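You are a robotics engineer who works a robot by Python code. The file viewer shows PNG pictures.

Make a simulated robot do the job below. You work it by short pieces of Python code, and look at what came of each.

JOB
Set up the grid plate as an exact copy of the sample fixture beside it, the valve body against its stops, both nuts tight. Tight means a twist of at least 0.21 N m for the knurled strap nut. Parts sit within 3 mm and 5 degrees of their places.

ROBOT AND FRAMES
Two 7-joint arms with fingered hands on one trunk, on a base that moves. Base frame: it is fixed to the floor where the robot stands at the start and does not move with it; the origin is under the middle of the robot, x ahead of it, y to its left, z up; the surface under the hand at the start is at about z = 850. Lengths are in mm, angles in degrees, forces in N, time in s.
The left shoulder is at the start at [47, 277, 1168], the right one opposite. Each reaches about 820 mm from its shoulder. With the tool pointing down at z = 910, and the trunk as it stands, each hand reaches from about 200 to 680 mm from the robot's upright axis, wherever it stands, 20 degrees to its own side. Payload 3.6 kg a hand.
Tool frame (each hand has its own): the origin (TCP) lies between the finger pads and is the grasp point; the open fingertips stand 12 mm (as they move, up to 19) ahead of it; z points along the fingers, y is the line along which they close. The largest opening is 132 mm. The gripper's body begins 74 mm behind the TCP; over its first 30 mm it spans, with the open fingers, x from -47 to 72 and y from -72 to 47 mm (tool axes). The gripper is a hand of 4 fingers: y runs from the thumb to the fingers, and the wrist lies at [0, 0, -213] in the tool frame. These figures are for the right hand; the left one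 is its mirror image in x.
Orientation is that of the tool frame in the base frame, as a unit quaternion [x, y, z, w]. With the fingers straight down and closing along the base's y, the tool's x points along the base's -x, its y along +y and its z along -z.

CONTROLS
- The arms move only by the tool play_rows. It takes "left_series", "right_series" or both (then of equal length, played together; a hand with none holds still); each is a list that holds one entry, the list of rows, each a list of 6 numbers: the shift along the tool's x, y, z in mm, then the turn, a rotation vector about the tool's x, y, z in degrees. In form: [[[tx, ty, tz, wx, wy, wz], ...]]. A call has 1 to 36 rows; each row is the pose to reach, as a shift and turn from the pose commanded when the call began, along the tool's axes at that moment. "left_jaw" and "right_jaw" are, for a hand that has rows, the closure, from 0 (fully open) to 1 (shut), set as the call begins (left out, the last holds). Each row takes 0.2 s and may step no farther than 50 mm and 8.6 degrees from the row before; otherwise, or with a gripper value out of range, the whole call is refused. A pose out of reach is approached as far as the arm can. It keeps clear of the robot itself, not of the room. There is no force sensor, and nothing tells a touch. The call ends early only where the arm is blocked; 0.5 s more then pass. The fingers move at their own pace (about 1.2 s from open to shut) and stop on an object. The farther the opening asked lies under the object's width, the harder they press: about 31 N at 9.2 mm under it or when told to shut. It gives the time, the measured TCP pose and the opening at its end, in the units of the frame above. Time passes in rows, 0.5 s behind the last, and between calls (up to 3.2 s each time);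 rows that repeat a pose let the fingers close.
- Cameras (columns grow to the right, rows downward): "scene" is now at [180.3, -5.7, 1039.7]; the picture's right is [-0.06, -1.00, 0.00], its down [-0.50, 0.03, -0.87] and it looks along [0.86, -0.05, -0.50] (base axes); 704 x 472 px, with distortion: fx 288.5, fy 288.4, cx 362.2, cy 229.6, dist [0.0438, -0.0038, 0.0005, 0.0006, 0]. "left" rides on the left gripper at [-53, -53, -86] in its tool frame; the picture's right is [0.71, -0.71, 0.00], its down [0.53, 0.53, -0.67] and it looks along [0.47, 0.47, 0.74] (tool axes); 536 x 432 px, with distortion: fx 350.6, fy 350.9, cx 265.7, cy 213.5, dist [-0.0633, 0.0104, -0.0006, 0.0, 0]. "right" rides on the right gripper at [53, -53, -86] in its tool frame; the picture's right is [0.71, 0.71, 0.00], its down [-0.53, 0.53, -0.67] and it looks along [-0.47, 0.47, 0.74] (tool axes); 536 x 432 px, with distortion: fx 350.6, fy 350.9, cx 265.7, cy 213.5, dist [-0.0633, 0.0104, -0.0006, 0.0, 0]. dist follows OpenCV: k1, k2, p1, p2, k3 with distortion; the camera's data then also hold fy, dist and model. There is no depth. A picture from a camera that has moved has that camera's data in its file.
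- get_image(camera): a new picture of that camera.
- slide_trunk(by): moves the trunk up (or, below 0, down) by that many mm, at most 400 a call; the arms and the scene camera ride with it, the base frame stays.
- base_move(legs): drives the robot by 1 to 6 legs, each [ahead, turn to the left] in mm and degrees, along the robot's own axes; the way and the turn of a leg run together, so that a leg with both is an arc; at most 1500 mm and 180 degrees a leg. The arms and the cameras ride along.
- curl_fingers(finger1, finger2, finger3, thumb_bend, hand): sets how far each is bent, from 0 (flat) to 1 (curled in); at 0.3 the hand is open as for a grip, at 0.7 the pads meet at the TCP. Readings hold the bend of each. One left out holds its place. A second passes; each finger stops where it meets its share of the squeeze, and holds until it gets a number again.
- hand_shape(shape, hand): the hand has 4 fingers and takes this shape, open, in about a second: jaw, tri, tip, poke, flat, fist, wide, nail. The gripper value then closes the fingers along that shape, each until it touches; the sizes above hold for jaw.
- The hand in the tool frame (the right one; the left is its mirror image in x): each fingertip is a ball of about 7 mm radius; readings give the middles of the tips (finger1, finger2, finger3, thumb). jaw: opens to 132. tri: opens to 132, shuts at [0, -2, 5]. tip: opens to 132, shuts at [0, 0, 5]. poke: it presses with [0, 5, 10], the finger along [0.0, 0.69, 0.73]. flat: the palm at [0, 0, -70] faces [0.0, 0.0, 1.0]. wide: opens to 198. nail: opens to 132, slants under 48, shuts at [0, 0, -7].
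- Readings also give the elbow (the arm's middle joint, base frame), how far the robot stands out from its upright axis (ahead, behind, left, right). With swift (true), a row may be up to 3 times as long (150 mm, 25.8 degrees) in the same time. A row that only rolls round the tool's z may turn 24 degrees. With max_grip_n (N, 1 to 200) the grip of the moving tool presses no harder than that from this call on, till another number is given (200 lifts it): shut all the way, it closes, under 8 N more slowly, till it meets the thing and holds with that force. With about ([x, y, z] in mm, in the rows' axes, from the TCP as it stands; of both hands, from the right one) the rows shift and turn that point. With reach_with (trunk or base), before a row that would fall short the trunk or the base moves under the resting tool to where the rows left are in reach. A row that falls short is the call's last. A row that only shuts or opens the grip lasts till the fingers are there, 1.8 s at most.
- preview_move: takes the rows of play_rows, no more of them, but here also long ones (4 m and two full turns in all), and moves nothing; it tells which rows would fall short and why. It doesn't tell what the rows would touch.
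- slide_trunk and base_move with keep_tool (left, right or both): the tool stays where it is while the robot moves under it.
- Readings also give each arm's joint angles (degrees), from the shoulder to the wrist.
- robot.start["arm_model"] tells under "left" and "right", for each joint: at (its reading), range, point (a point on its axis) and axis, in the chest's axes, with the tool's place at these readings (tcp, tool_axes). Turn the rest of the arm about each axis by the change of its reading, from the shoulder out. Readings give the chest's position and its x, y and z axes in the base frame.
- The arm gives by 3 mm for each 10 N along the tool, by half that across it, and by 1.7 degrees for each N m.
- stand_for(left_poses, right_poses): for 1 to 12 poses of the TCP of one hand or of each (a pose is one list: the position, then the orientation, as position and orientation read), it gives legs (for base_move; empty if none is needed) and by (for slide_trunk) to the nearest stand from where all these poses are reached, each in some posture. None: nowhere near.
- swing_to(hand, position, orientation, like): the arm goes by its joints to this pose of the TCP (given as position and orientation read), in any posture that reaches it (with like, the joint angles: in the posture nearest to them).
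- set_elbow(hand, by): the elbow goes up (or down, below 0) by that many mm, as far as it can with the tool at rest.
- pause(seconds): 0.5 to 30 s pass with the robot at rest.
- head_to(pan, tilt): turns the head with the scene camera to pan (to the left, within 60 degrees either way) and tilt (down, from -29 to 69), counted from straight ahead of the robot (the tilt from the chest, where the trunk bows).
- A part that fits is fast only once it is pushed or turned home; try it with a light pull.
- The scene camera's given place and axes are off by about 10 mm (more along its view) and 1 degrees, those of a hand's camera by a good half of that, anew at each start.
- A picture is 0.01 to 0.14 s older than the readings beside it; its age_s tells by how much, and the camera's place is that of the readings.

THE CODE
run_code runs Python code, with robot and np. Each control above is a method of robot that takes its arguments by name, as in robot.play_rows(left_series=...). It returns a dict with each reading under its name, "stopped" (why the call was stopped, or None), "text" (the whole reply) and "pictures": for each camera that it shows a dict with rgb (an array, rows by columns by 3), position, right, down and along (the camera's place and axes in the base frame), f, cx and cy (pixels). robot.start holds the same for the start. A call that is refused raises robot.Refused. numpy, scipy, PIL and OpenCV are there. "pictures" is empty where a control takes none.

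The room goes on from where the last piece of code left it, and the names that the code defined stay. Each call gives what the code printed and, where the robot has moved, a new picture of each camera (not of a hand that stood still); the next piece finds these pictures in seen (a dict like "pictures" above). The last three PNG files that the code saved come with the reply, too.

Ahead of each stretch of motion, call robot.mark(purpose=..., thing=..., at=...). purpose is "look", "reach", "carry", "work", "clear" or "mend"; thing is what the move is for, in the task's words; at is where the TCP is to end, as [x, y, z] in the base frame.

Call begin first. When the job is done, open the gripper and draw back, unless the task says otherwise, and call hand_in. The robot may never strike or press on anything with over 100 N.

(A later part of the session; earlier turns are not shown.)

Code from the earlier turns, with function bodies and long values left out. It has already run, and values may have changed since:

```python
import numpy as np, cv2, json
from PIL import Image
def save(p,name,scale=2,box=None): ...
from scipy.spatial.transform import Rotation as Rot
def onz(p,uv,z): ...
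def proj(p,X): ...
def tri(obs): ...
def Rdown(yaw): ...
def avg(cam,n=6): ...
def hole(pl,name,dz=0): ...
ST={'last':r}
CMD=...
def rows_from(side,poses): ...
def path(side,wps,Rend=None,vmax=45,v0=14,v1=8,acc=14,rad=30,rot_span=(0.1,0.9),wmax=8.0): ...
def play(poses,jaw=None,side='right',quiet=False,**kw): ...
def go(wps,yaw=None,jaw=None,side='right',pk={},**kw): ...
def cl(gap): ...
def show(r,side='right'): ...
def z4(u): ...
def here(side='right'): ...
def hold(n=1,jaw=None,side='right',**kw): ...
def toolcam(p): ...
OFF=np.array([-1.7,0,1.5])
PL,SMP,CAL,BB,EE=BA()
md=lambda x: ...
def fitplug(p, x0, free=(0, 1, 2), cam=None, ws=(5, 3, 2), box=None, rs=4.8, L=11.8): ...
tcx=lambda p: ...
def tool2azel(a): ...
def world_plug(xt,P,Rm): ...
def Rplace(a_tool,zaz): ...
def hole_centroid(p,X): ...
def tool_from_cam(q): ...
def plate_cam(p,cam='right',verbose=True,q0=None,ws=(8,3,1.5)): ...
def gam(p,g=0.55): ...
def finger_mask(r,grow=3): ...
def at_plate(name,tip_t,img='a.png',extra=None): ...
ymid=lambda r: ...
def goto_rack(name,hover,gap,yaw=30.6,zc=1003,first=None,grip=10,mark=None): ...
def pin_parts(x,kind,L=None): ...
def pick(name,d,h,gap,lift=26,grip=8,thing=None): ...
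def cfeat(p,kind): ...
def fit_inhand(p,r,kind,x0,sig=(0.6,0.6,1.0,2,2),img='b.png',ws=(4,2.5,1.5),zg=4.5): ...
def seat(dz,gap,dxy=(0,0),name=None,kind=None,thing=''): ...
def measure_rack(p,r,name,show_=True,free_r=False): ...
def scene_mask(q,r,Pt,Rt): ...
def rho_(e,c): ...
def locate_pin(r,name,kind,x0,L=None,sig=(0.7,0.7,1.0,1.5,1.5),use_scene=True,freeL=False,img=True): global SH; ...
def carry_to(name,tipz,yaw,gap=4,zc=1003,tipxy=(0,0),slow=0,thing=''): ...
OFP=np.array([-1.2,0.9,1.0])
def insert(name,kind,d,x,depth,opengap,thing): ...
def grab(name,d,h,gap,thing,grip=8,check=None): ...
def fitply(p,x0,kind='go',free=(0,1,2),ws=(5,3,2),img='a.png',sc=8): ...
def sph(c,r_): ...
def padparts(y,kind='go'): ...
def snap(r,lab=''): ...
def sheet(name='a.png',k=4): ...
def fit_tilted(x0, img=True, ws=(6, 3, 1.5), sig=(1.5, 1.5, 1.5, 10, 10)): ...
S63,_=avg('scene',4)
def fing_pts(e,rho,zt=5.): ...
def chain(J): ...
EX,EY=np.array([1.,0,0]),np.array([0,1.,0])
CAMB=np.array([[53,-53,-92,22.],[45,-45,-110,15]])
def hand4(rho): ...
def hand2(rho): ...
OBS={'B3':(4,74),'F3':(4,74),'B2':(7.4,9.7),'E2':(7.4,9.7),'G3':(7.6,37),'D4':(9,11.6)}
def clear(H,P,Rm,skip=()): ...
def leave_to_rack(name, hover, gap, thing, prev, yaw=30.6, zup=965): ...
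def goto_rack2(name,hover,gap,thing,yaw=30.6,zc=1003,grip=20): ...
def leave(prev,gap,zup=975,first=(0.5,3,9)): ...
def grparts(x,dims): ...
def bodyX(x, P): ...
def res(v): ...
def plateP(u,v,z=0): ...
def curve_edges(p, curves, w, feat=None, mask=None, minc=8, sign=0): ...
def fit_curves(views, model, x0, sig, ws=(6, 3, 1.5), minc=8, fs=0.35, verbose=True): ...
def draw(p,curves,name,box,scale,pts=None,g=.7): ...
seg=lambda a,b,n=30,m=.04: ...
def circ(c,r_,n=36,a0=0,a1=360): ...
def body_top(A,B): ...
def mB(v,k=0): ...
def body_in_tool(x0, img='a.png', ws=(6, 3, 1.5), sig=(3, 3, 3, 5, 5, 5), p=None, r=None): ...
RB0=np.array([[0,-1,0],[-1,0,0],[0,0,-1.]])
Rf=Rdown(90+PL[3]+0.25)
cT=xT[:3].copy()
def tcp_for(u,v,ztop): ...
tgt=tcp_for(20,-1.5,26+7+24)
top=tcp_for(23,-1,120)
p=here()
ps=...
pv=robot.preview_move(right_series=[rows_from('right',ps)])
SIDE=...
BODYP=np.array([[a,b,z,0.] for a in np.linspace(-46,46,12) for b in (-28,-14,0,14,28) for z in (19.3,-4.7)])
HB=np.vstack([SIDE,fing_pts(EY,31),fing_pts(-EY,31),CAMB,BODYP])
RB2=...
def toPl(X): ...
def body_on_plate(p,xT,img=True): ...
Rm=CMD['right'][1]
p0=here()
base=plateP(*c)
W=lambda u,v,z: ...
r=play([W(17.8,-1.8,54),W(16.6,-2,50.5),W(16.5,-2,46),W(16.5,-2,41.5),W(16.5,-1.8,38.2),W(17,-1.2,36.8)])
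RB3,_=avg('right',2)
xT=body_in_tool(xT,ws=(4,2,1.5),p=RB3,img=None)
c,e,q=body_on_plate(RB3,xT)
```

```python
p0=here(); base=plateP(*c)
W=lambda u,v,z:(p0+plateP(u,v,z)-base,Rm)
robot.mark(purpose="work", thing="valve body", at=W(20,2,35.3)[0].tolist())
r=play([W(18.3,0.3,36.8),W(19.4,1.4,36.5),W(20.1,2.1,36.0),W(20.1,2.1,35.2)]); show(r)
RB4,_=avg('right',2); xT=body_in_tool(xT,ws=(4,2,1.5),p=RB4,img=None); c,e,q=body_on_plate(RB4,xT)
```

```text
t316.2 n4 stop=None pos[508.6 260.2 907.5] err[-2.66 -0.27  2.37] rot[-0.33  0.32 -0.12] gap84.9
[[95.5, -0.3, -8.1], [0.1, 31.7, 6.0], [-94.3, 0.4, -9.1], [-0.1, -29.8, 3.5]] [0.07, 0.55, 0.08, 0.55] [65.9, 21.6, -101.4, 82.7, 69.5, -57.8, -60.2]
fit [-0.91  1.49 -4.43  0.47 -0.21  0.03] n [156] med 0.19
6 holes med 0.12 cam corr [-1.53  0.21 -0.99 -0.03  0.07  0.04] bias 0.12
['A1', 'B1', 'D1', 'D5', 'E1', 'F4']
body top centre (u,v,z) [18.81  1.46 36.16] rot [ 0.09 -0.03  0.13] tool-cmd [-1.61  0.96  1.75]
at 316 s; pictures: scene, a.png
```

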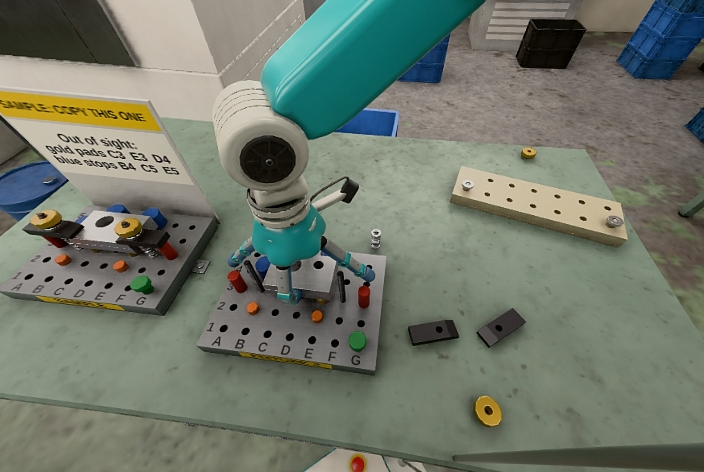

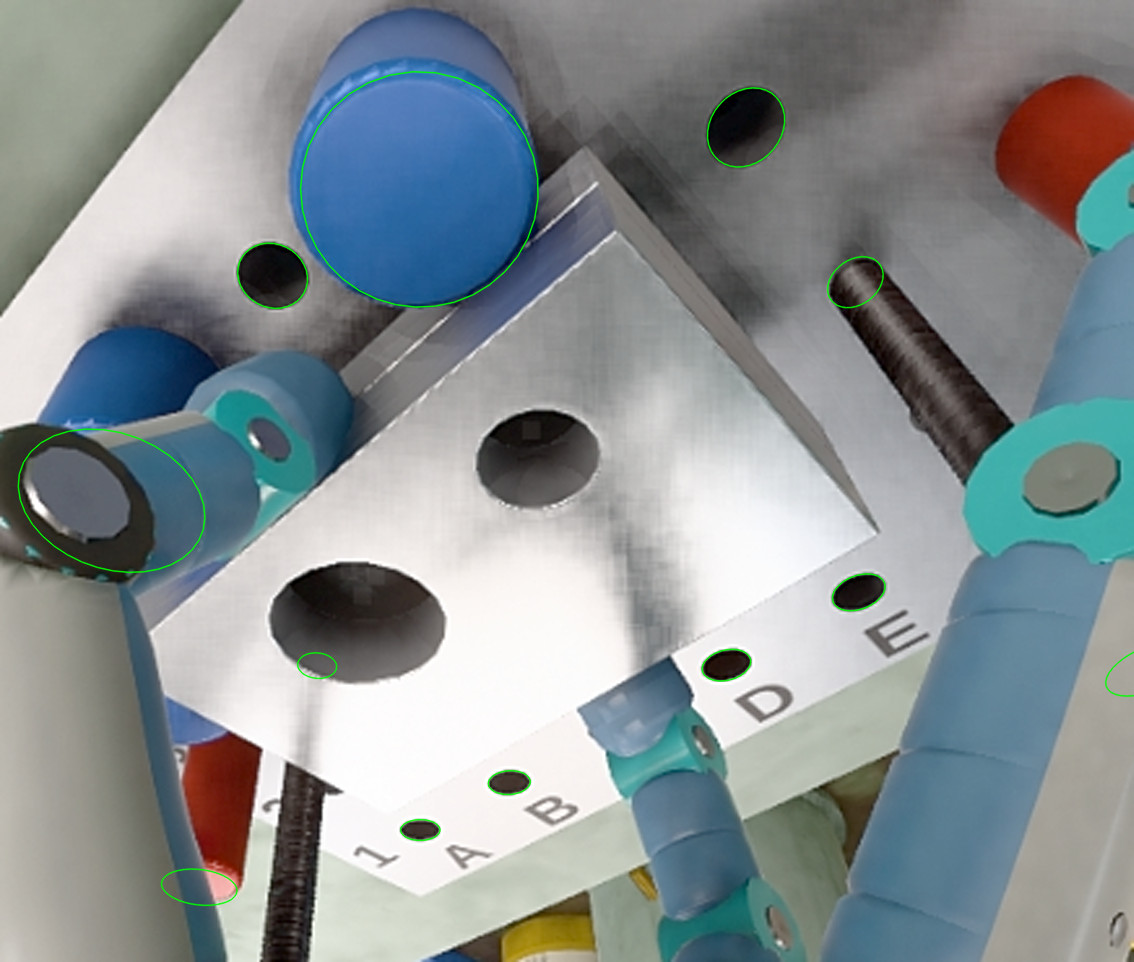

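```python
robot.mark(purpose="clear", thing="valve body", at=here().tolist())
r=robot.curl_fingers(finger2=0.49,thumb_bend=0.48,hand='right'); ST['last']=r; show(r)
RB5,_=avg('right',3); xT2=body_in_tool(xT,ws=(5,2,1.5),p=RB5,img='b.png'); c,e,q=body_on_plate(RB5,xT2)
s_,_=avg('scene',4); qs,ms=plate_cam(s_,'scene'); SS1=qs
save(gam(s_,.8),'c.png',8,(255,200,405,265))
```

```text
[[95.5, -0.3, -8.1], [0.0, 42.9, 5.3], [-94.3, 0.4, -9.1], [0.2, -43.1, 4.0]] [0.06, 0.48, 0.08, 0.47] [65.9, 21.6, -101.4, 82.6, 69.5, -57.8, -60.3]
fit [-0.22  3.63 -4.36  0.41 -0.25  0.03] n [151] med 0.2
6 holes med 0.14 cam corr [-0.85 -1.29  0.53 -0.02  0.01  0.04] bias 0.11
['A1', 'B1', 'D1', 'D5', 'E1', 'F4']
body top centre (u,v,z) [18.64  1.34 36.09] rot [ 0.22 -0.14  0.11] tool-cmd [0.36 1.57 1.74]
14 holes med 0.06 cam corr [-0.15  0.02 -0.59 -0.02  0.05 -0.07] bias -0.05
at 317 s; pictures: scene, right, b.png, a.png, c.png
```

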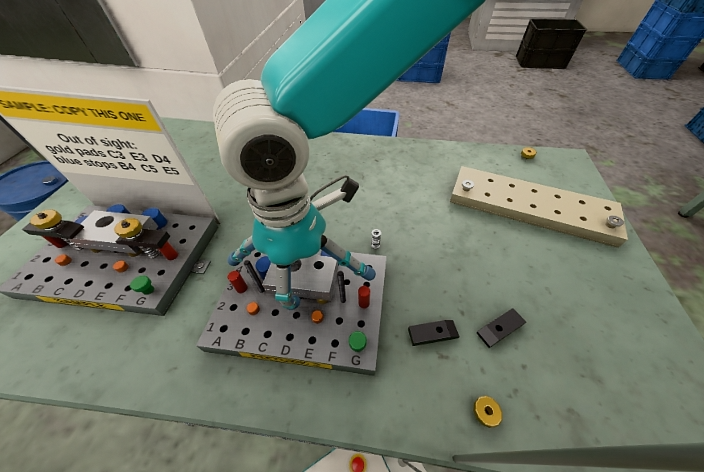

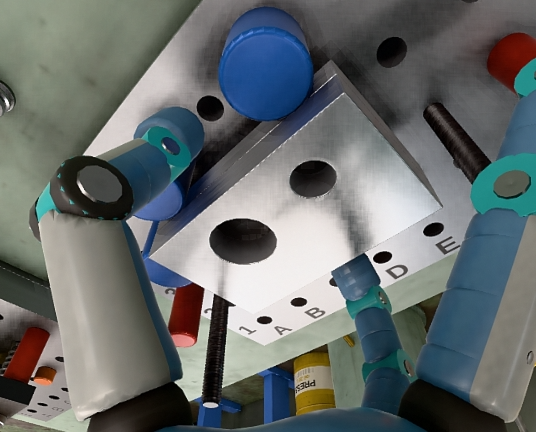

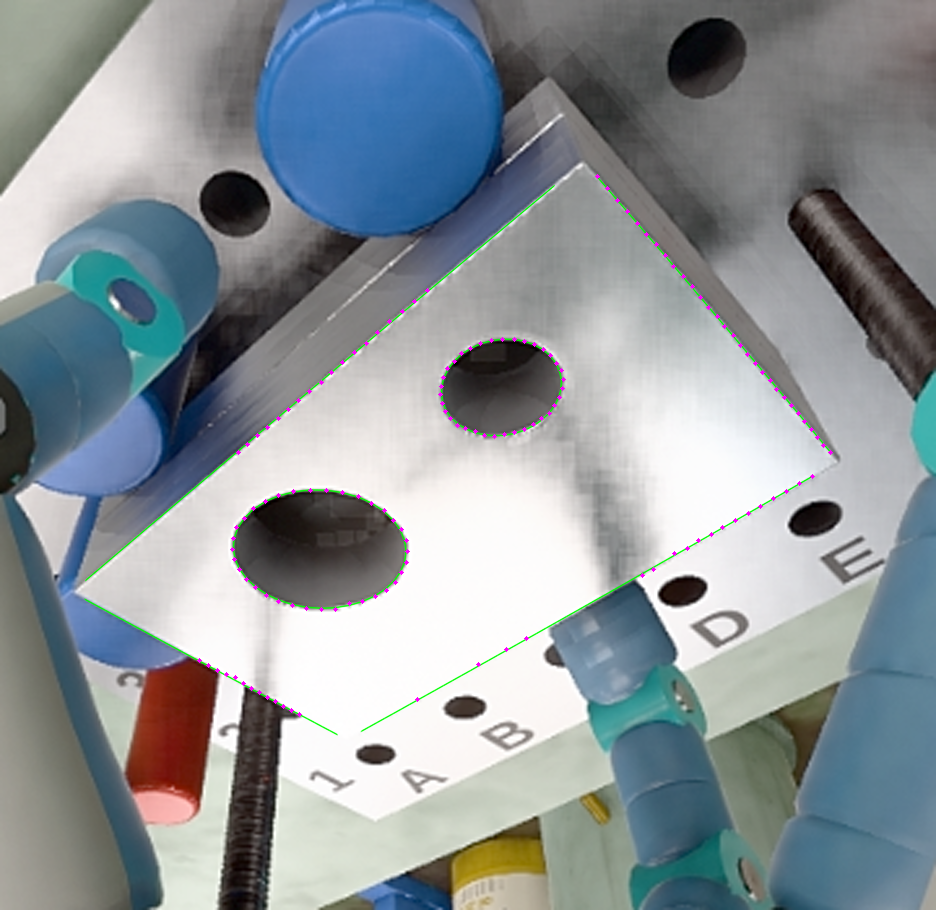

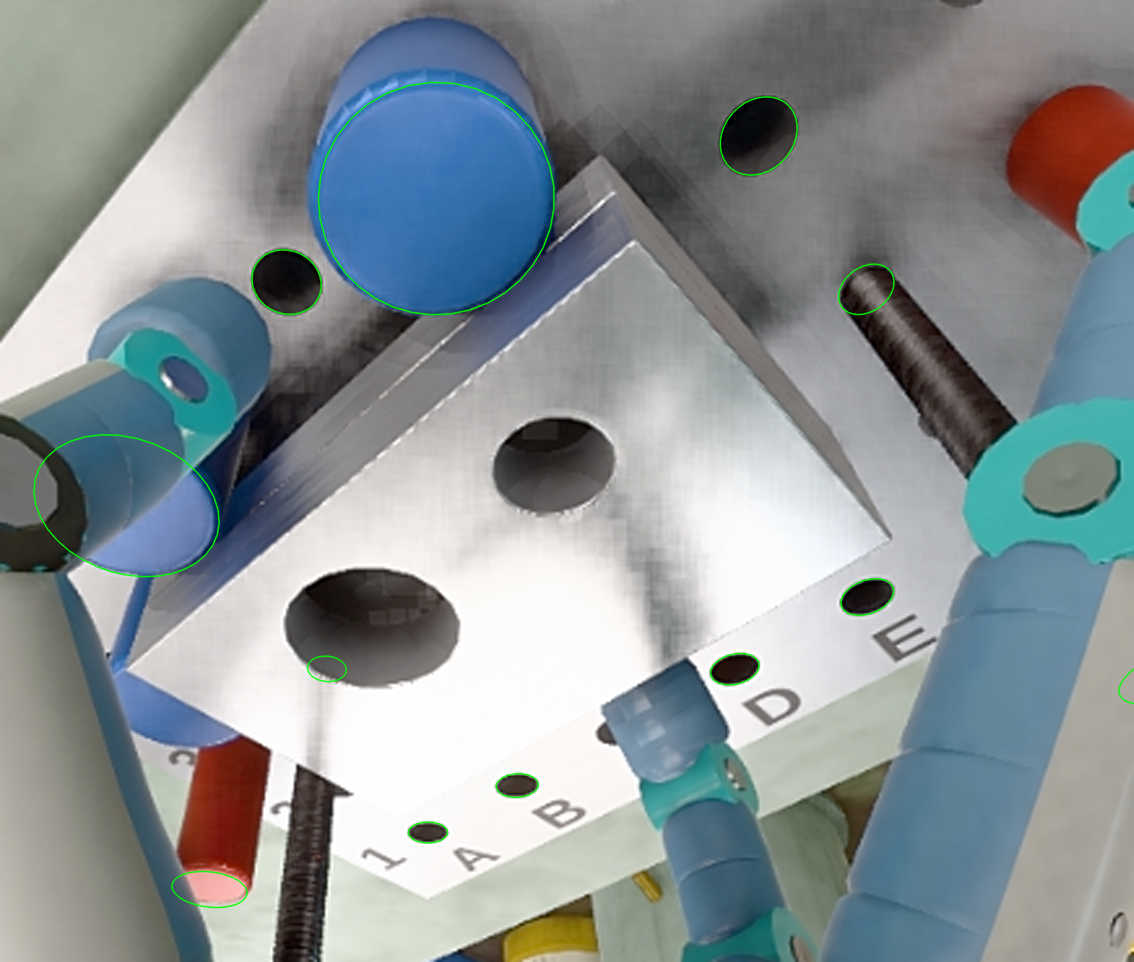

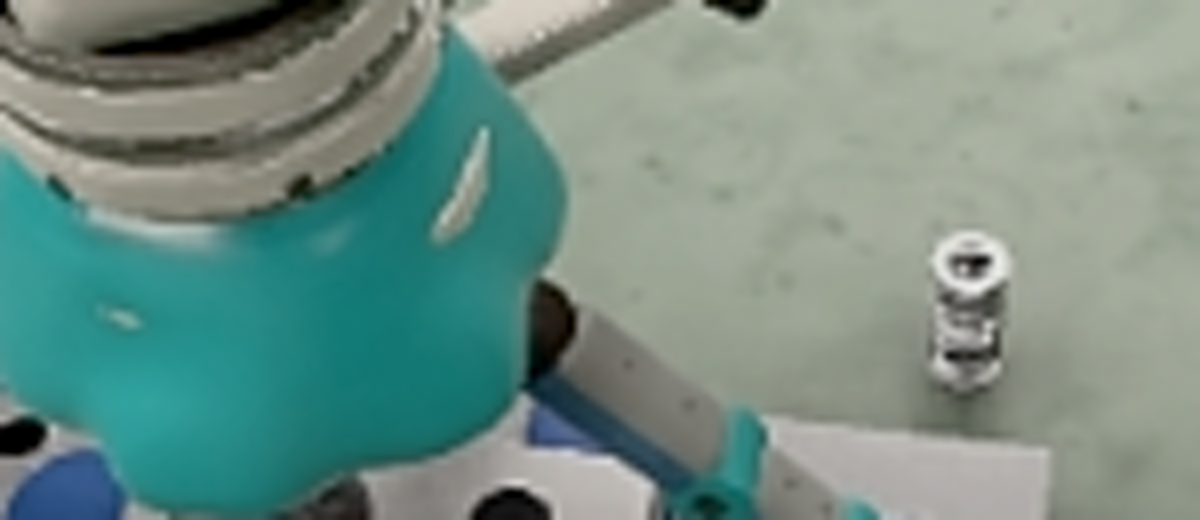

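```python
OBS['body']=None; del OBS['body']
SS0,_=plate_cam(S63,'scene')
T=[]
for q_,X in ((SS0,[612,170,872]),(SS0,[614,336,872]),(SS1,[612,170,872])):
    u=proj(q_,X).round().astype(int); print(u-[20,25]); T.append(cv2.resize(gam(q_,1)['rgb'][u[1]-25:u[1]+25,u[0]-20:u[0]+20],None,fx=12,fy=12,interpolation=cv2.INTER_CUBIC))
Image.fromarray(np.hstack(T)).save('a.png')
save(RB5,'b.png',1)
```

```text
21 holes med 0.07 cam corr [ 0.24  0.29 -0.52  0.   -0.   -0.02] bias -0.04
[357 168]
[245 156]
[354 213]
at 317 s; pictures: a.png, b.png
```

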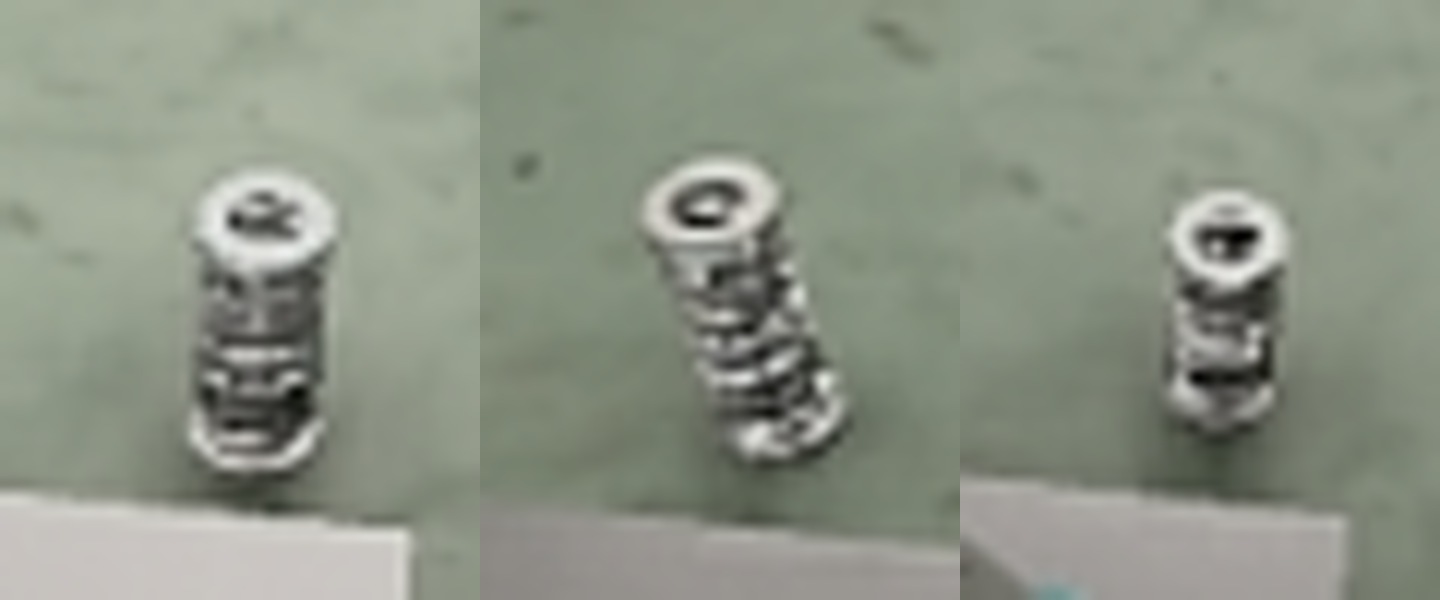

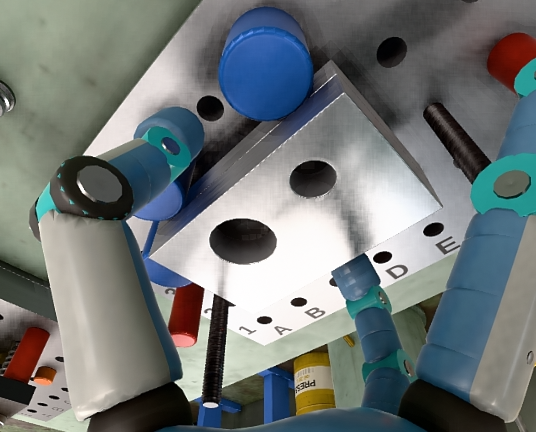

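```python
X,e=tri([(SS0,[378.6,185.5]),(SS1,[375.96,232.4])]); print(X,e)
print(onz(SS0,[378.6,185.5],892),onz(SS1,[375.96,232.4],892),onz(SS0,[263.9,172.3],892), onz(SS0,[378.0,203.0],852.5))
SPR=onz(SS0,[378.6,185.5],892); SPL=onz(SS0,[263.9,172.3],892)
p=here(); robot.mark(purpose="clear", thing="valve body", at=[p[0]+12,p[1]-5,985])
r=play(path('right',[[p[0],p[1],960],[p[0]+14,p[1]-6,985]],None,v0=6,v1=10,acc=10,rad=12))
tgt=SPR+[0,0,32]-OFF
robot.mark(purpose="reach", thing="spring", at=tgt.tolist())
r=robot.hand_shape(shape='jaw',hand='right')
ps=path('right',[[tgt[0]-15,tgt[1]+12,975],tgt],Rdown(135),rad=40,rot_span=(.1,.9),v0=10,v1=5,acc=9)
r=play(ps,cl(34),max_grip_n=20); show(r)
RS1,_=avg('right',3); save(gam(RS1,.8),'a.png',6,(210,100,350,250))
```

```text
[611.27 167.93 887.77] [0.2, 0.2]
[606.49 167.74 892.  ] [607.84 167.53 892.  ] [609.22 331.01 892.  ] [612.62 167.51 852.5 ]
t318.7 n5 stop=None pos[524.6 255.1 986.6] err[-0.66  0.63  1.6 ] rot[-0.16  0.16 -0.12] gap90.8
t321.7 n8 stop=None pos[606.3 168.  923.9] err[-1.89  0.26  1.4 ] rot[-0.11  0.04 -0.03] gap34.5
[[18.8, 0.4, 2.7], [0.6, 17.9, 3.4], [-18.1, 0.2, 3.4], [0.4, -22.9, 3.9]] [0.64, 0.64, 0.64, 0.59] [68.4, 41.6, -107.1, 93.3, 72.2, -49.9, -112.9]
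at 322 s; pictures: scene, right, a.png
```

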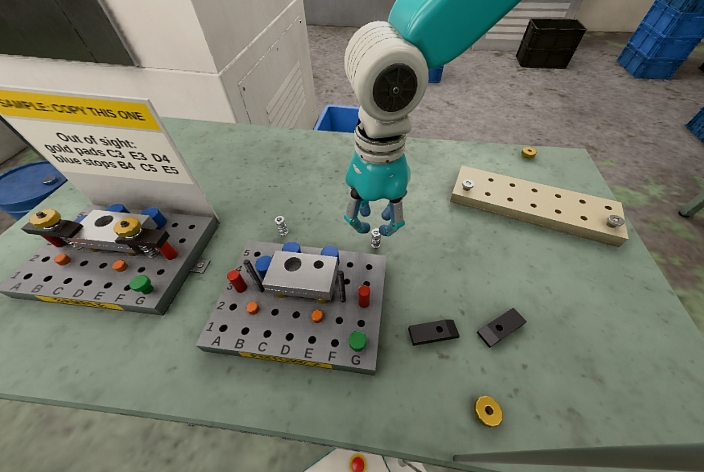

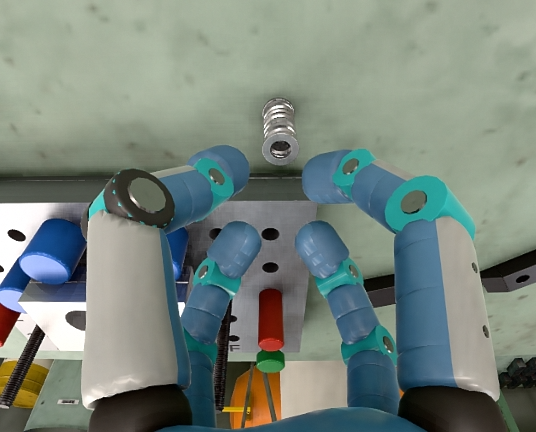

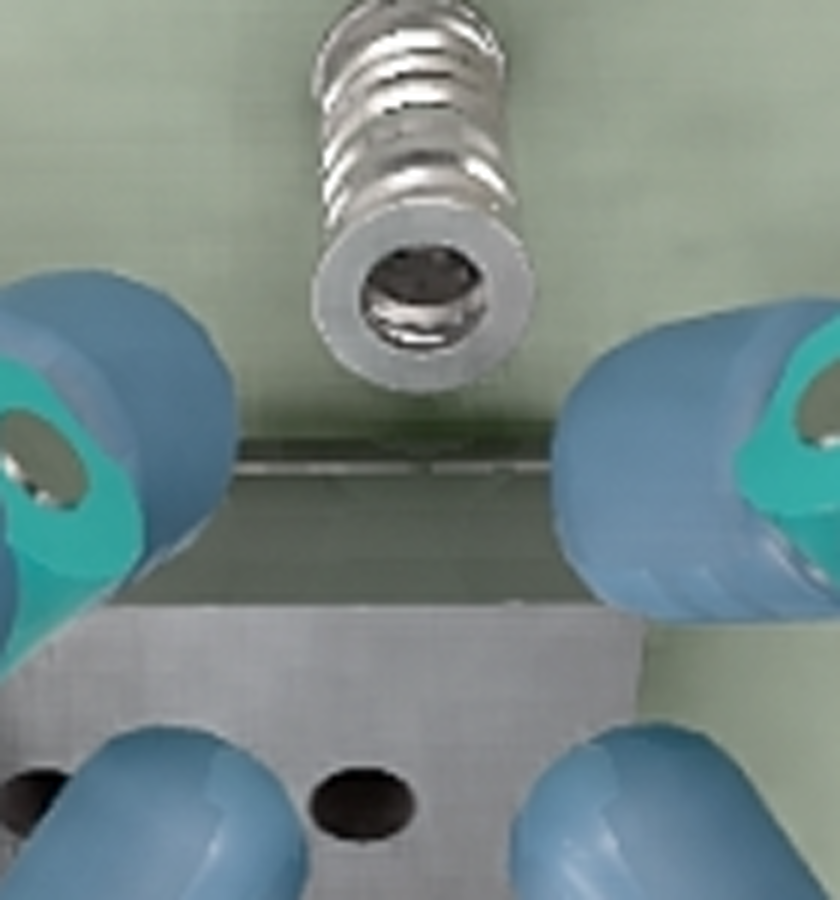

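```python
q,m=plate_cam(RS1); print(m); Pt,Rt=tool_from_cam(q); print(Pt,Pt-here())
X,e=tri([(SS0,[378.6,185.5]),(SS1,[375.96,232.4]),(q,[280.1,148.9])]); print(X,e)
def mS(v,k=0): return [circ(v[:3],v[3],40,100,260),circ(v[:3],v[4],36,0,360),circ([v[0],v[1],v[5]],v[3],20,-70,70)]
xS,D=fit_curves([(q,None)],mS,np.r_[X,8,4.7,851.5],[.5,.5,.4,1,1,2],ws=(3,2,1.5)); draw(q,mS(xS),'a.png',(245,85,315,175),10,D[0][1],g=.9)
```

```text
6 holes med 0.07 cam corr [-1.78 -1.64 -1.24  0.11  0.14 -0.03] bias 0.05
['B5', 'F1', 'F2', 'F5', 'G4', 'G5']
[607.57 169.64 923.92] [-0.62  1.9   1.42]
[613.35 168.1  885.61] [0.3, 0.3, 0.0]
fit [613.23 168.18 885.64   8.01   4.46 851.77] n [84] med 0.17
at 322 s; pictures: a.png
```

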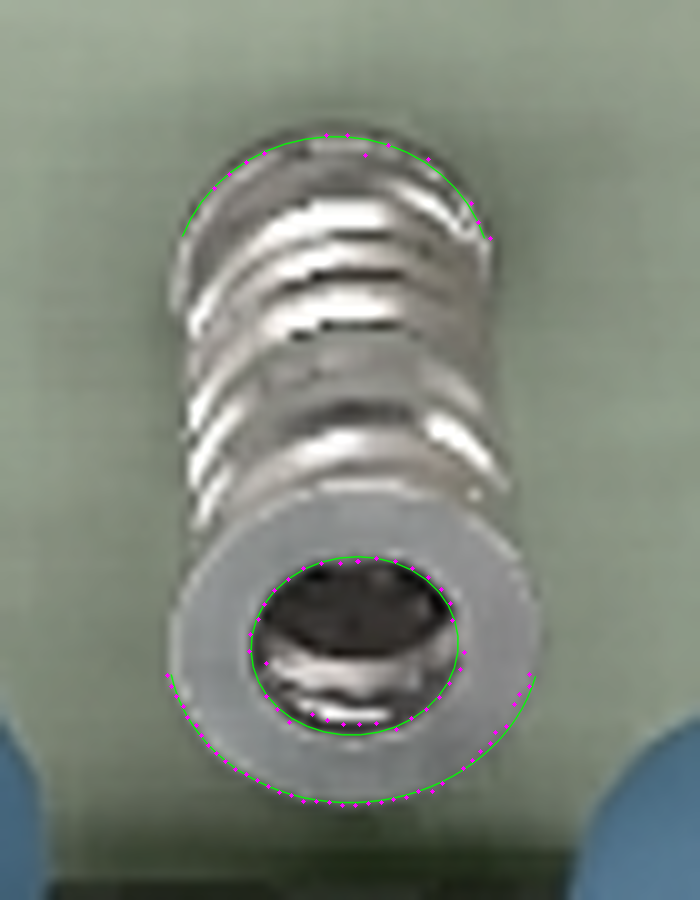

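```python
SPH=34.7
def spring_in_tool(x0,img='a.png',ws=(5,2.5,1.5),sig=(1,1,1.5,2,2),p=None,r=None,extra=None):
    # x: top centre in the tool frame, lean with depth toward +x and +y (deg)
    if p is None: p,_=avg('right',3)
    tc=toolcam(p); im=p['rgb'].astype(int); r=r or ST['last']; t=r['right_fingertips']
    fm=cv2.dilate((im[...,2]>im[...,0]+22).astype(np.uint8),np.ones((3,3),np.uint8))
    def md(x,k=0):
        A=Rot.from_euler('xy',[-x[4],x[3]],degrees=True).as_matrix()
        return [c@A.T+x[:3] for c in (circ([0,0,0],8,30,65,205),circ([0,0,0],4.5,30),circ([0,0,SPH],8,30,-120,30))]
    x,D=fit_curves([(tc,fm)],md,x0,sig,ws=ws)
    if img: draw(tc,md(x),img,(235,135,325,260),7,D[0][1],g=.85)
    A=Rot.from_euler('xy',[-x[4],x[3]],degrees=True).as_matrix()
    return x,x[:3]+A[:,2]*SPH
tgt=here()+(np.r_[xS[:2],xS[2]-3]-Pt)
robot.mark(purpose="reach", thing="spring", at=tgt.tolist())
r=go([tgt+[0,0,22],tgt],pk=dict(vmax=18,v0=10,v1=3,acc=4)); show(r)
xs_,bot=spring_in_tool([0,0,-3,0,0],sig=(2,2,1,.3,.3),ws=(8,4,2))
```

```text
t323.2 n5 stop=None pos[611.9 167.8 880.8] err[-1.95  1.52 -0.42] rot[-0.11  0.04 -0.03] gap33.3
[[24.4, -0.2, 4.8], [0.8, 24.0, 5.1], [-23.2, -0.1, 5.5], [-0.6, -23.9, 6.1]] [0.6, 0.6, 0.6, 0.6] [64.4, 37.2, -108.5, 84.1, 72.6, -45.8, -116.6]
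fit [-0.23  1.82 -3.31 -0.32  0.03] n [74] med 0.15
at 323 s; pictures: scene, right, a.png
```

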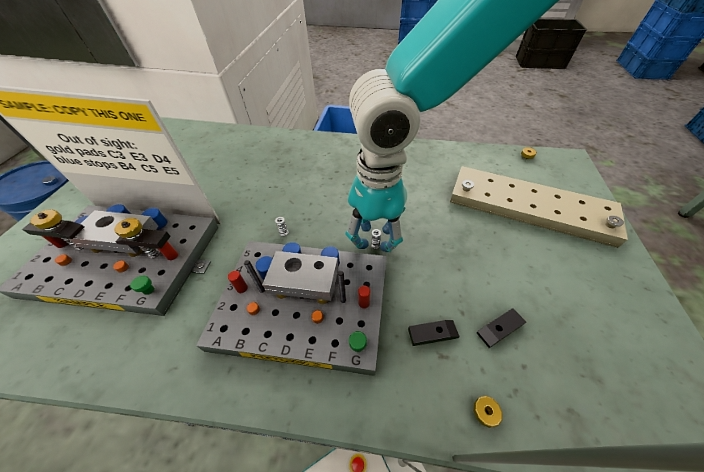

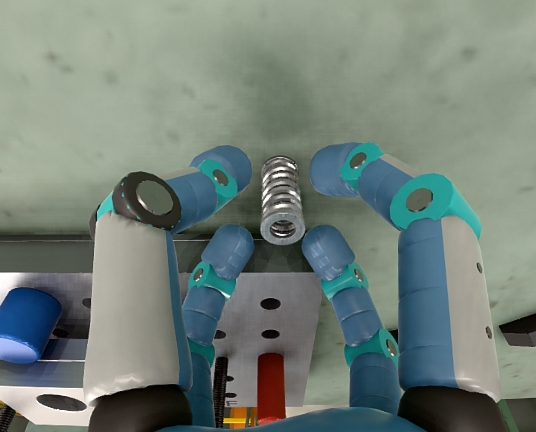

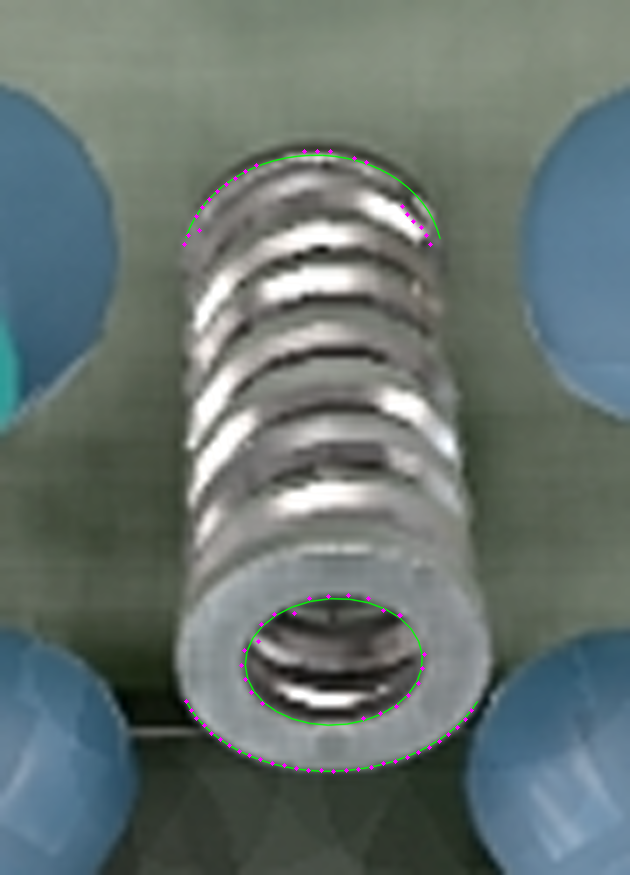

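```python
Rm=CMD['right'][1]; p=here()+Rm@[-0.2,1.6,0]
r=play([(p,Rm)]*3,cl(8),max_grip_n=18); show(r)
t=np.array(r['right_fingertips'])
if t[1,1]-t[3,1]>27: r=hold(1,cl(8)); show(r)
xs_,bot=spring_in_tool([0,0,-4.3,0,0],sig=(1,1,1.5,2,2),ws=(6,3,1.5)); print(bot)
```

```text
t324.2 n3 stop=None pos[610.8 165.2 881.9] err[-1.78 -0.09  0.68] rot[-0.04 -0.11 -0.03] gap13.2
[[12.3, -0.5, 4.7], [-0.3, 13.3, 4.2], [-11.3, 0.1, 4.5], [-0.2, -9.9, 4.9]] [0.68, 0.67, 0.68, 0.67] [64.4, 37.4, -108.6, 84.7, 72.0, -45.9, -115.9]
fit [-0.41 -0.03 -2.95 -2.37  5.34] n [63] med 0.3
[-1.84  3.2  31.57]
at 324 s; pictures: scene, right, a.png
```

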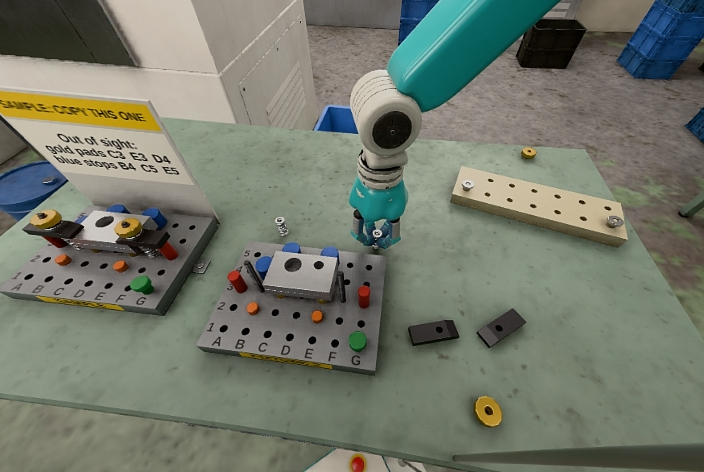

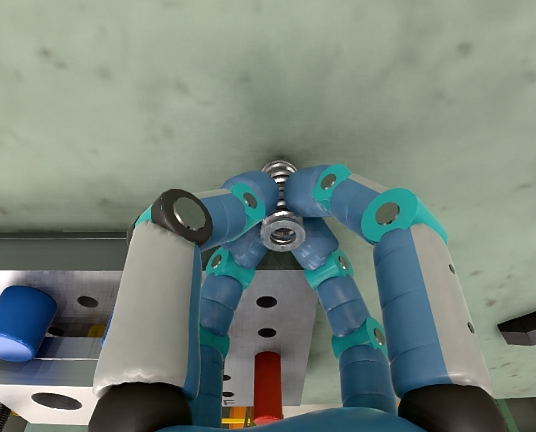

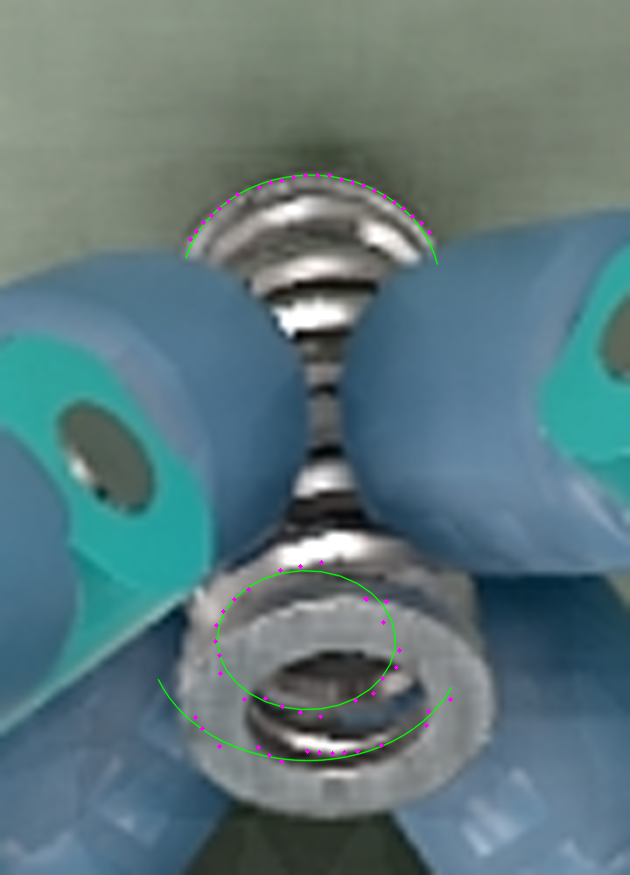

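```python
pS,_=avg('right',3); tc=toolcam(pS); X0=onz(tc,[282.7,235.7],-6.5); print(X0)
def spring_md(x):
    A=Rot.from_euler('xy',[-x[4],x[3]],degrees=True).as_matrix()
    return [c@A.T+x[:3] for c in (circ([0,0,0],8,48,0,360),circ([0,0,0],4.5,30),circ([0,0,SPH],8,30,-120,30))]
def spring_in_tool(x0,img='a.png',ws=(3,2,1.5),sig=(1,1,1.5,2,2),p=None):
    if p is None: p,_=avg('right',3)
    tc=toolcam(p); im=p['rgb'].astype(int)
    fm=np.zeros(im.shape[:2],np.uint8); fm[:215]=cv2.dilate((im[...,2]>im[...,0]+22).astype(np.uint8),np.ones((3,3),np.uint8))[:215]
    x,D=fit_curves([(tc,fm)],lambda x,k:spring_md(x),x0,sig,ws=ws)
    if img: draw(tc,spring_md(x),img,(235,135,325,260),7,D[0][1],g=.85)
    A=Rot.from_euler('xy',[-x[4],x[3]],degrees=True).as_matrix()
    return x,x[:3]+A[:,2]*SPH
xs_,bot=spring_in_tool(np.r_[X0,0,0],sig=(1,1,2,3,3),p=pS); print(bot)
```

```text
[-0.18  1.85 -6.5 ]
fit [-1.37  3.02 -5.16  1.02  1.03] n [92] med 0.27
[-0.75  3.65 29.53]
at 324 s; pictures: a.png
```

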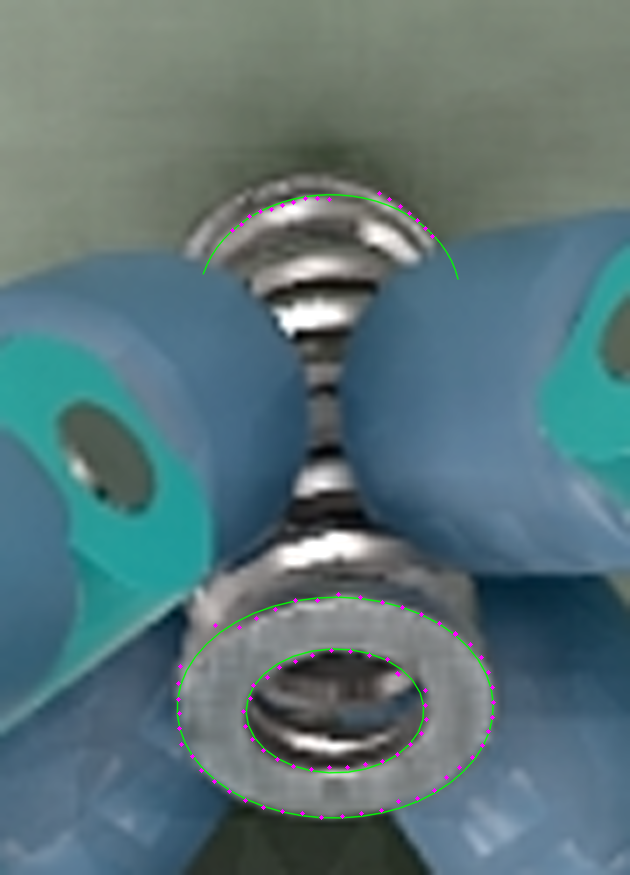

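```python
xs_,bot=spring_in_tool([-0.2,1.85,-6.4,-0.3,-0.3],sig=(.5,.5,1,2,2),p=pS,ws=(1.5,1.5),img='b.png'); print(bot)
Rf=CMD['right'][1]; tgt=hole(PL,'F3',74+6)-Rf@bot-OFP; p=here()
ps=path('right',[[p[0],p[1],965],[p[0]-45,p[1]+12,1005],np.r_[tgt[:2],1005],tgt],None,rad=[40,30,14],v0=6,v1=4,acc=7,vmax=36)
robot.mark(purpose="carry", thing="spring", at=tgt.tolist())
r=play(ps); show(r)
pS2,_=avg('right',3); xs2,bot2=spring_in_tool(xs_,sig=(.5,.5,1,2,2),p=pS2,ws=(2,1.5),img=None)
q,m=plate_cam(pS2); Pt,Rt=tool_from_cam(q); d=Pt+Rt@bot2-hole(PL,'F3',74); print(m,'bottom-stud top',d,'tool-cmd',Pt-here())
stud=lambda n:[circ(hole(PL,n,74),3.4),circ(hole(PL,n,0),4),circ(hole(PL,n,60),4)]
draw(q,[Pt+c@Rt.T for c in spring_md(xs2)]+stud('F3'),'a.png',(235,95,325,260),6,g=.85)
s_,_=avg('scene',4); qs,ms=plate_cam(s_,'scene'); u=proj(qs,hole(PL,'F3',80)).astype(int)
draw(qs,[Pt+c@Rt.T for c in (circ(bot2,8),circ(xs2[:3],8))]+stud('F3'),'c.png',(u[0]-25,u[1]-30,u[0]+25,u[1]+45),12,g=.85)
```

```text
fit [-0.62  2.2  -6.26  0.63 -1.57] n [98] med 0.16
[-0.23  1.25 28.42]
t326.8 n11 stop=None pos[491.  201.5 985. ] err[-1.52  1.09  2.42] rot[-0.11  0.04 -0.03] gap12.3
[[10.9, -0.2, 4.1], [0.8, 12.1, 3.9], [-11.3, 0.1, 4.5], [-0.1, -10.0, 4.8]] [0.68, 0.67, 0.68, 0.67] [74.6, 33.5, -104.7, 109.4, 66.9, -60.6, -88.8]
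fit [-0.78  2.22 -5.7   0.15 -0.85] n [94] med 0.27
8 holes med 0.08 cam corr [-2.02 -0.96 -1.33 -0.11  0.    0.03] bias 0.07
['A1', 'A2', 'B1', 'C1', 'D1', 'F4', 'G2', 'G4'] bottom-stud top [-0.75  1.07  6.02] tool-cmd [-1.22  2.01  1.59]
15 holes med 0.05 cam corr [ 0.03  0.33 -0.65  0.03  0.04 -0.04] bias -0.05
at 327 s; pictures: scene, right, b.png, a.png, c.png
```

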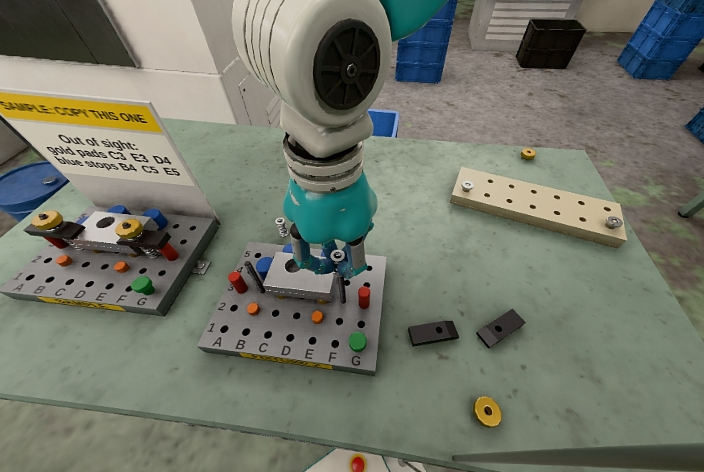

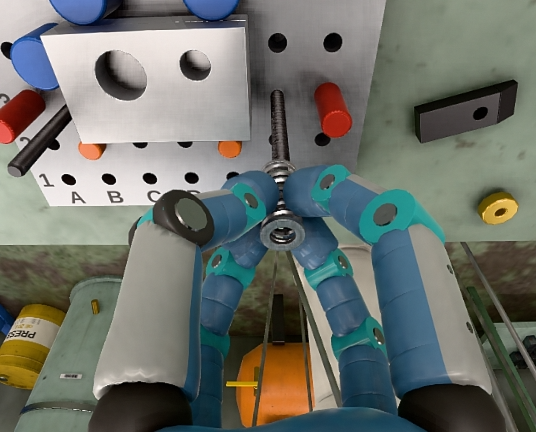

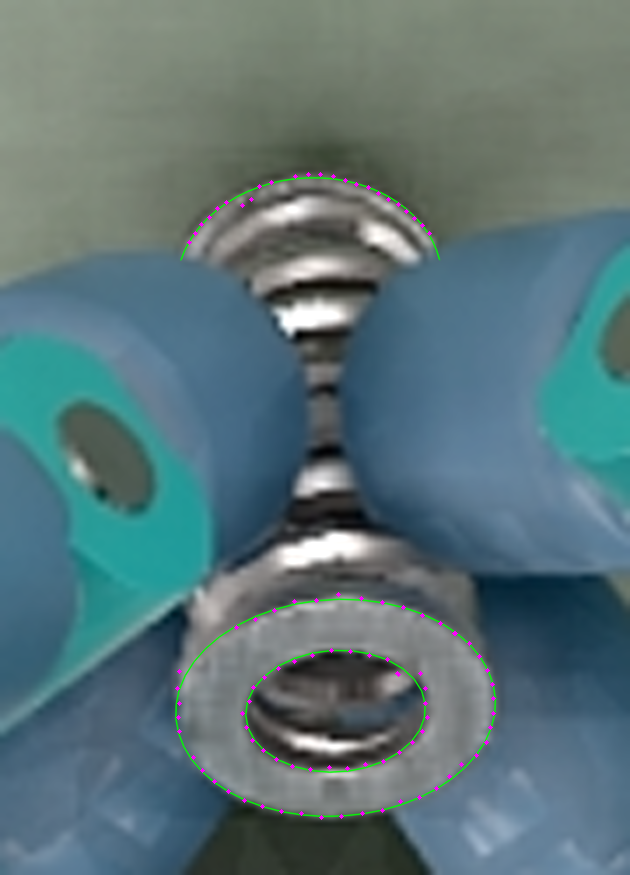

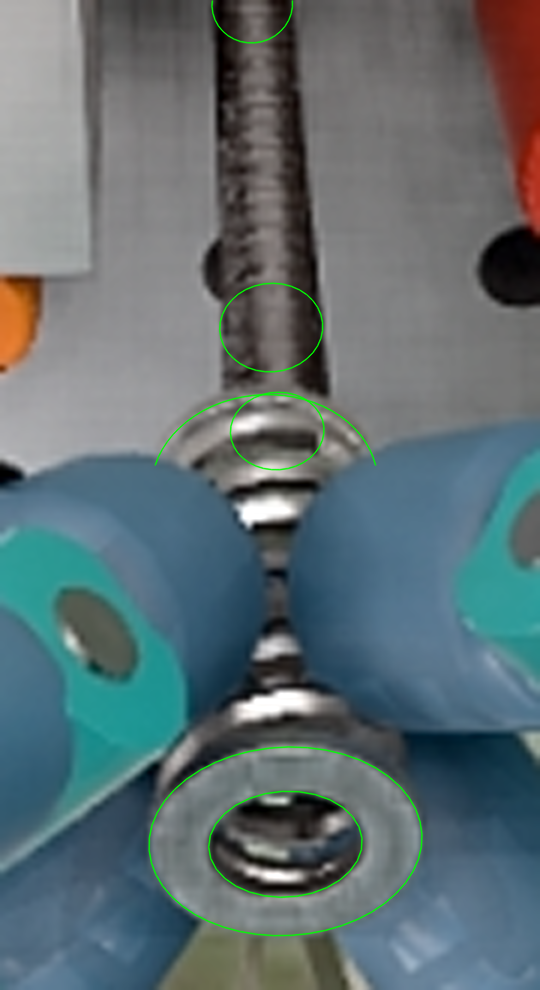

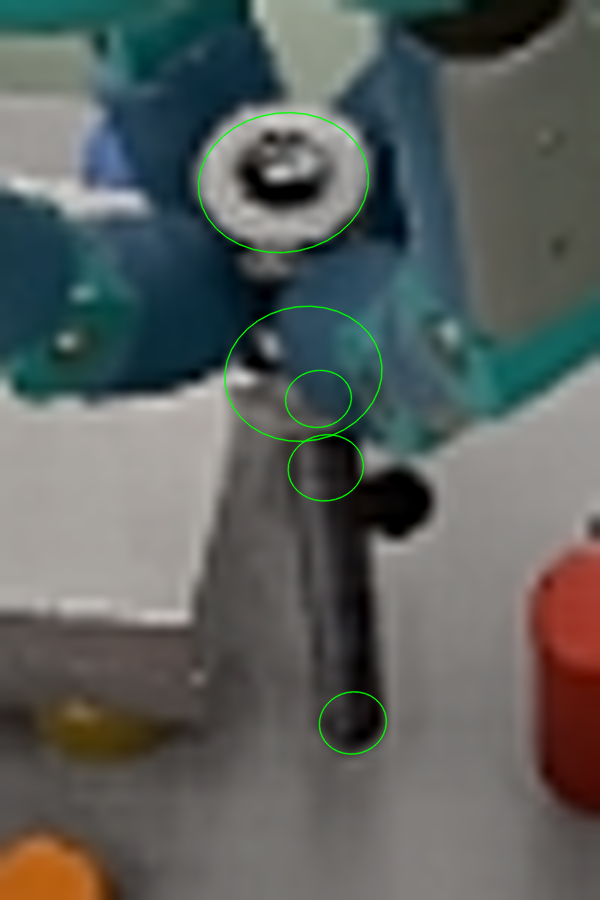

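```python
def start_on(d,depth=4.5):
    Rm=CMD['right'][1]; p=here()-np.r_[d[:2],0]; h=d[2]
    zs=([-(h-1.8)*0.6] if h>3.5 else [0])+[-(h-0.8),-(h+0.7),-(h+2.3),-(h+depth)]
    return play([(p+[0,0,z],Rm) for z in zs])
r=start_on(np.array([-0.4,1.07,6.4]),5); show(r)
pS3,_=avg('right',3); xs3,bot3=spring_in_tool(xs2,sig=(.5,.5,1,2,2),p=pS3,ws=(3,1.5),img=None)
q,m=plate_cam(pS3); Pt,Rt=tool_from_cam(q); print('bottom-stud top',Pt+Rt@bot3-hole(PL,'F3',74),'top-axis',(Pt+Rt@xs3[:3]-hole(PL,'F3'))[:2],'tool-cmd',Pt-here())
draw(q,[Pt+c@Rt.T for c in spring_md(xs2)]+stud('F3'),'a.png',(235,95,325,260),6,g=.85)
```

```text
t328.1 n5 stop=None pos[491.  200.1 971.6] err[-1.92  0.76  0.42] rot[-0.11  0.04 -0.18] gap12.2
[[10.9, -0.2, 4.1], [0.8, 12.1, 3.9], [-11.3, 0.1, 4.5], [0.7, -9.9, 4.0]] [0.68, 0.67, 0.68, 0.67] [73.4, 32.9, -105.3, 107.7, 65.9, -59.8, -89.2]
fit [-0.58  1.99 -5.95 -0.86 -0.56] n [89] med 0.24
8 holes med 0.08 cam corr [-0.63 -1.43 -1.   -0.02  0.09  0.09] bias 0.07
bottom-stud top [ 0.23  0.36 -5.87] top-axis [ 0.52 -0.16] tool-cmd [-0.34  2.07  0.84]
at 328 s; pictures: scene, right, a.png
```

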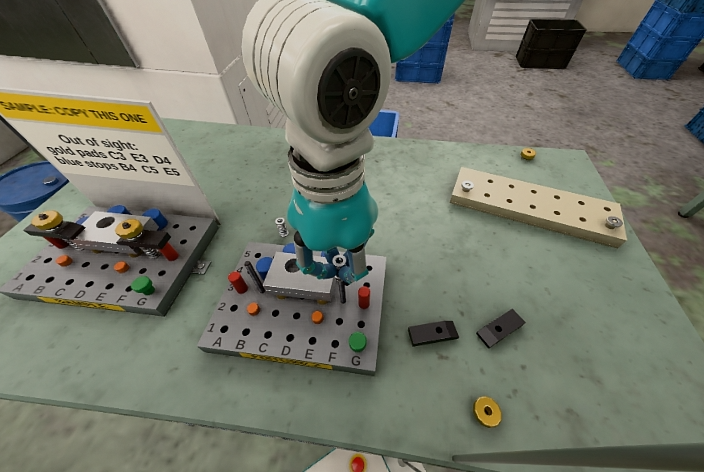

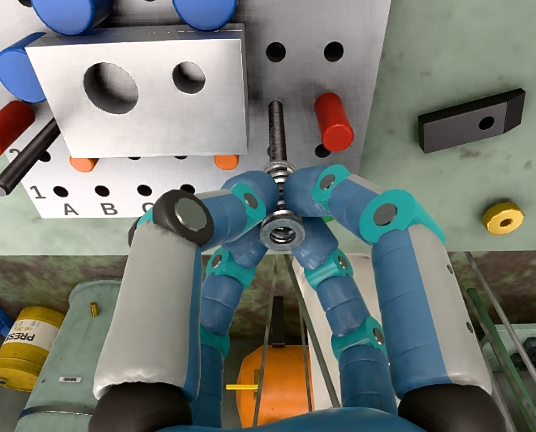

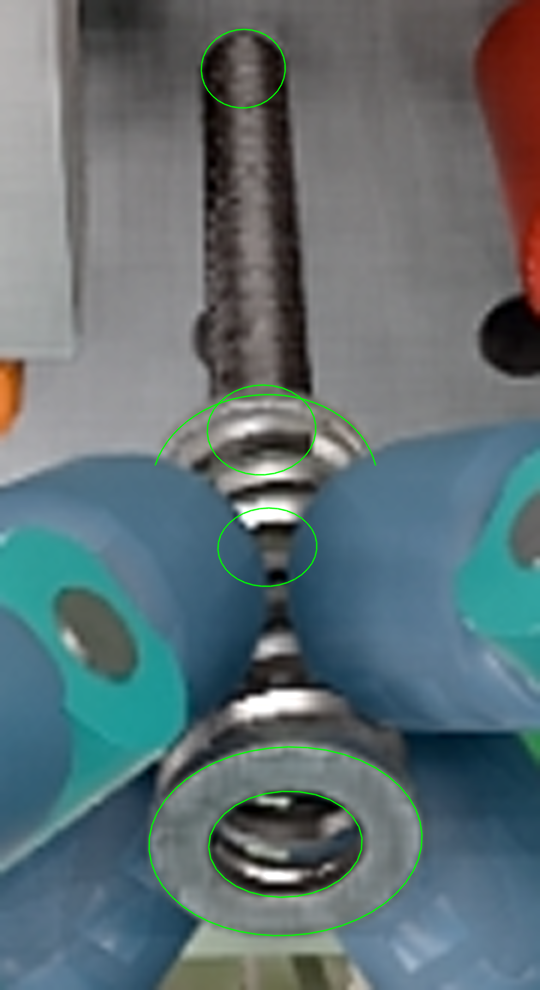

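```python
Rm=CMD['right'][1]; p=here()+[-0.3,0,0]
r=play([(p+[0,0,-z],Rm) for z in (4,10,18,27,35,42,46)]); show(r)
robot.mark(purpose="clear", thing="spring", at=here().tolist())
r=hold(1,cl(28)); show(r)
pp,_=avg('right',2); q,m=plate_cam(pp)
draw(q,[circ(hole(PL,'F3',SPH),8),circ(hole(PL,'F3',0),8),circ(hole(PL,'F3',74),3.4)],'a.png',(215,95,345,290),5,g=.85)
```

```text
t329.8 n7 stop=None pos[490.6 200.  927. ] err[-2.02  0.66  1.82] rot[-0.11  0.04 -0.03] gap12.3
[[10.9, -0.2, 4.1], [0.8, 12.1, 3.9], [-11.3, 0.1, 4.5], [0.7, -9.9, 4.0]] [0.68, 0.67, 0.68, 0.67] [68.6, 29.4, -107.4, 100.7, 62.5, -56.8, -90.6]
t331.0 n1 stop=None pos[490.6 200.1 927.3] err[-2.02  0.76  2.12] rot[ 0.    0.   -0.03] gap27.8
[[20.7, -0.3, 5.2], [0.0, 21.7, 4.9], [-20.1, -1.2, 5.5], [-0.1, -20.5, 4.8]] [0.62, 0.61, 0.62, 0.62] [68.6, 29.5, -107.3, 100.8, 62.5, -56.8, -90.6]
8 holes med 0.13 cam corr [-2.38 -1.03 -1.07 -0.17  0.12  0.05] bias 0.19
at 331 s; pictures: scene, right, a.png
```

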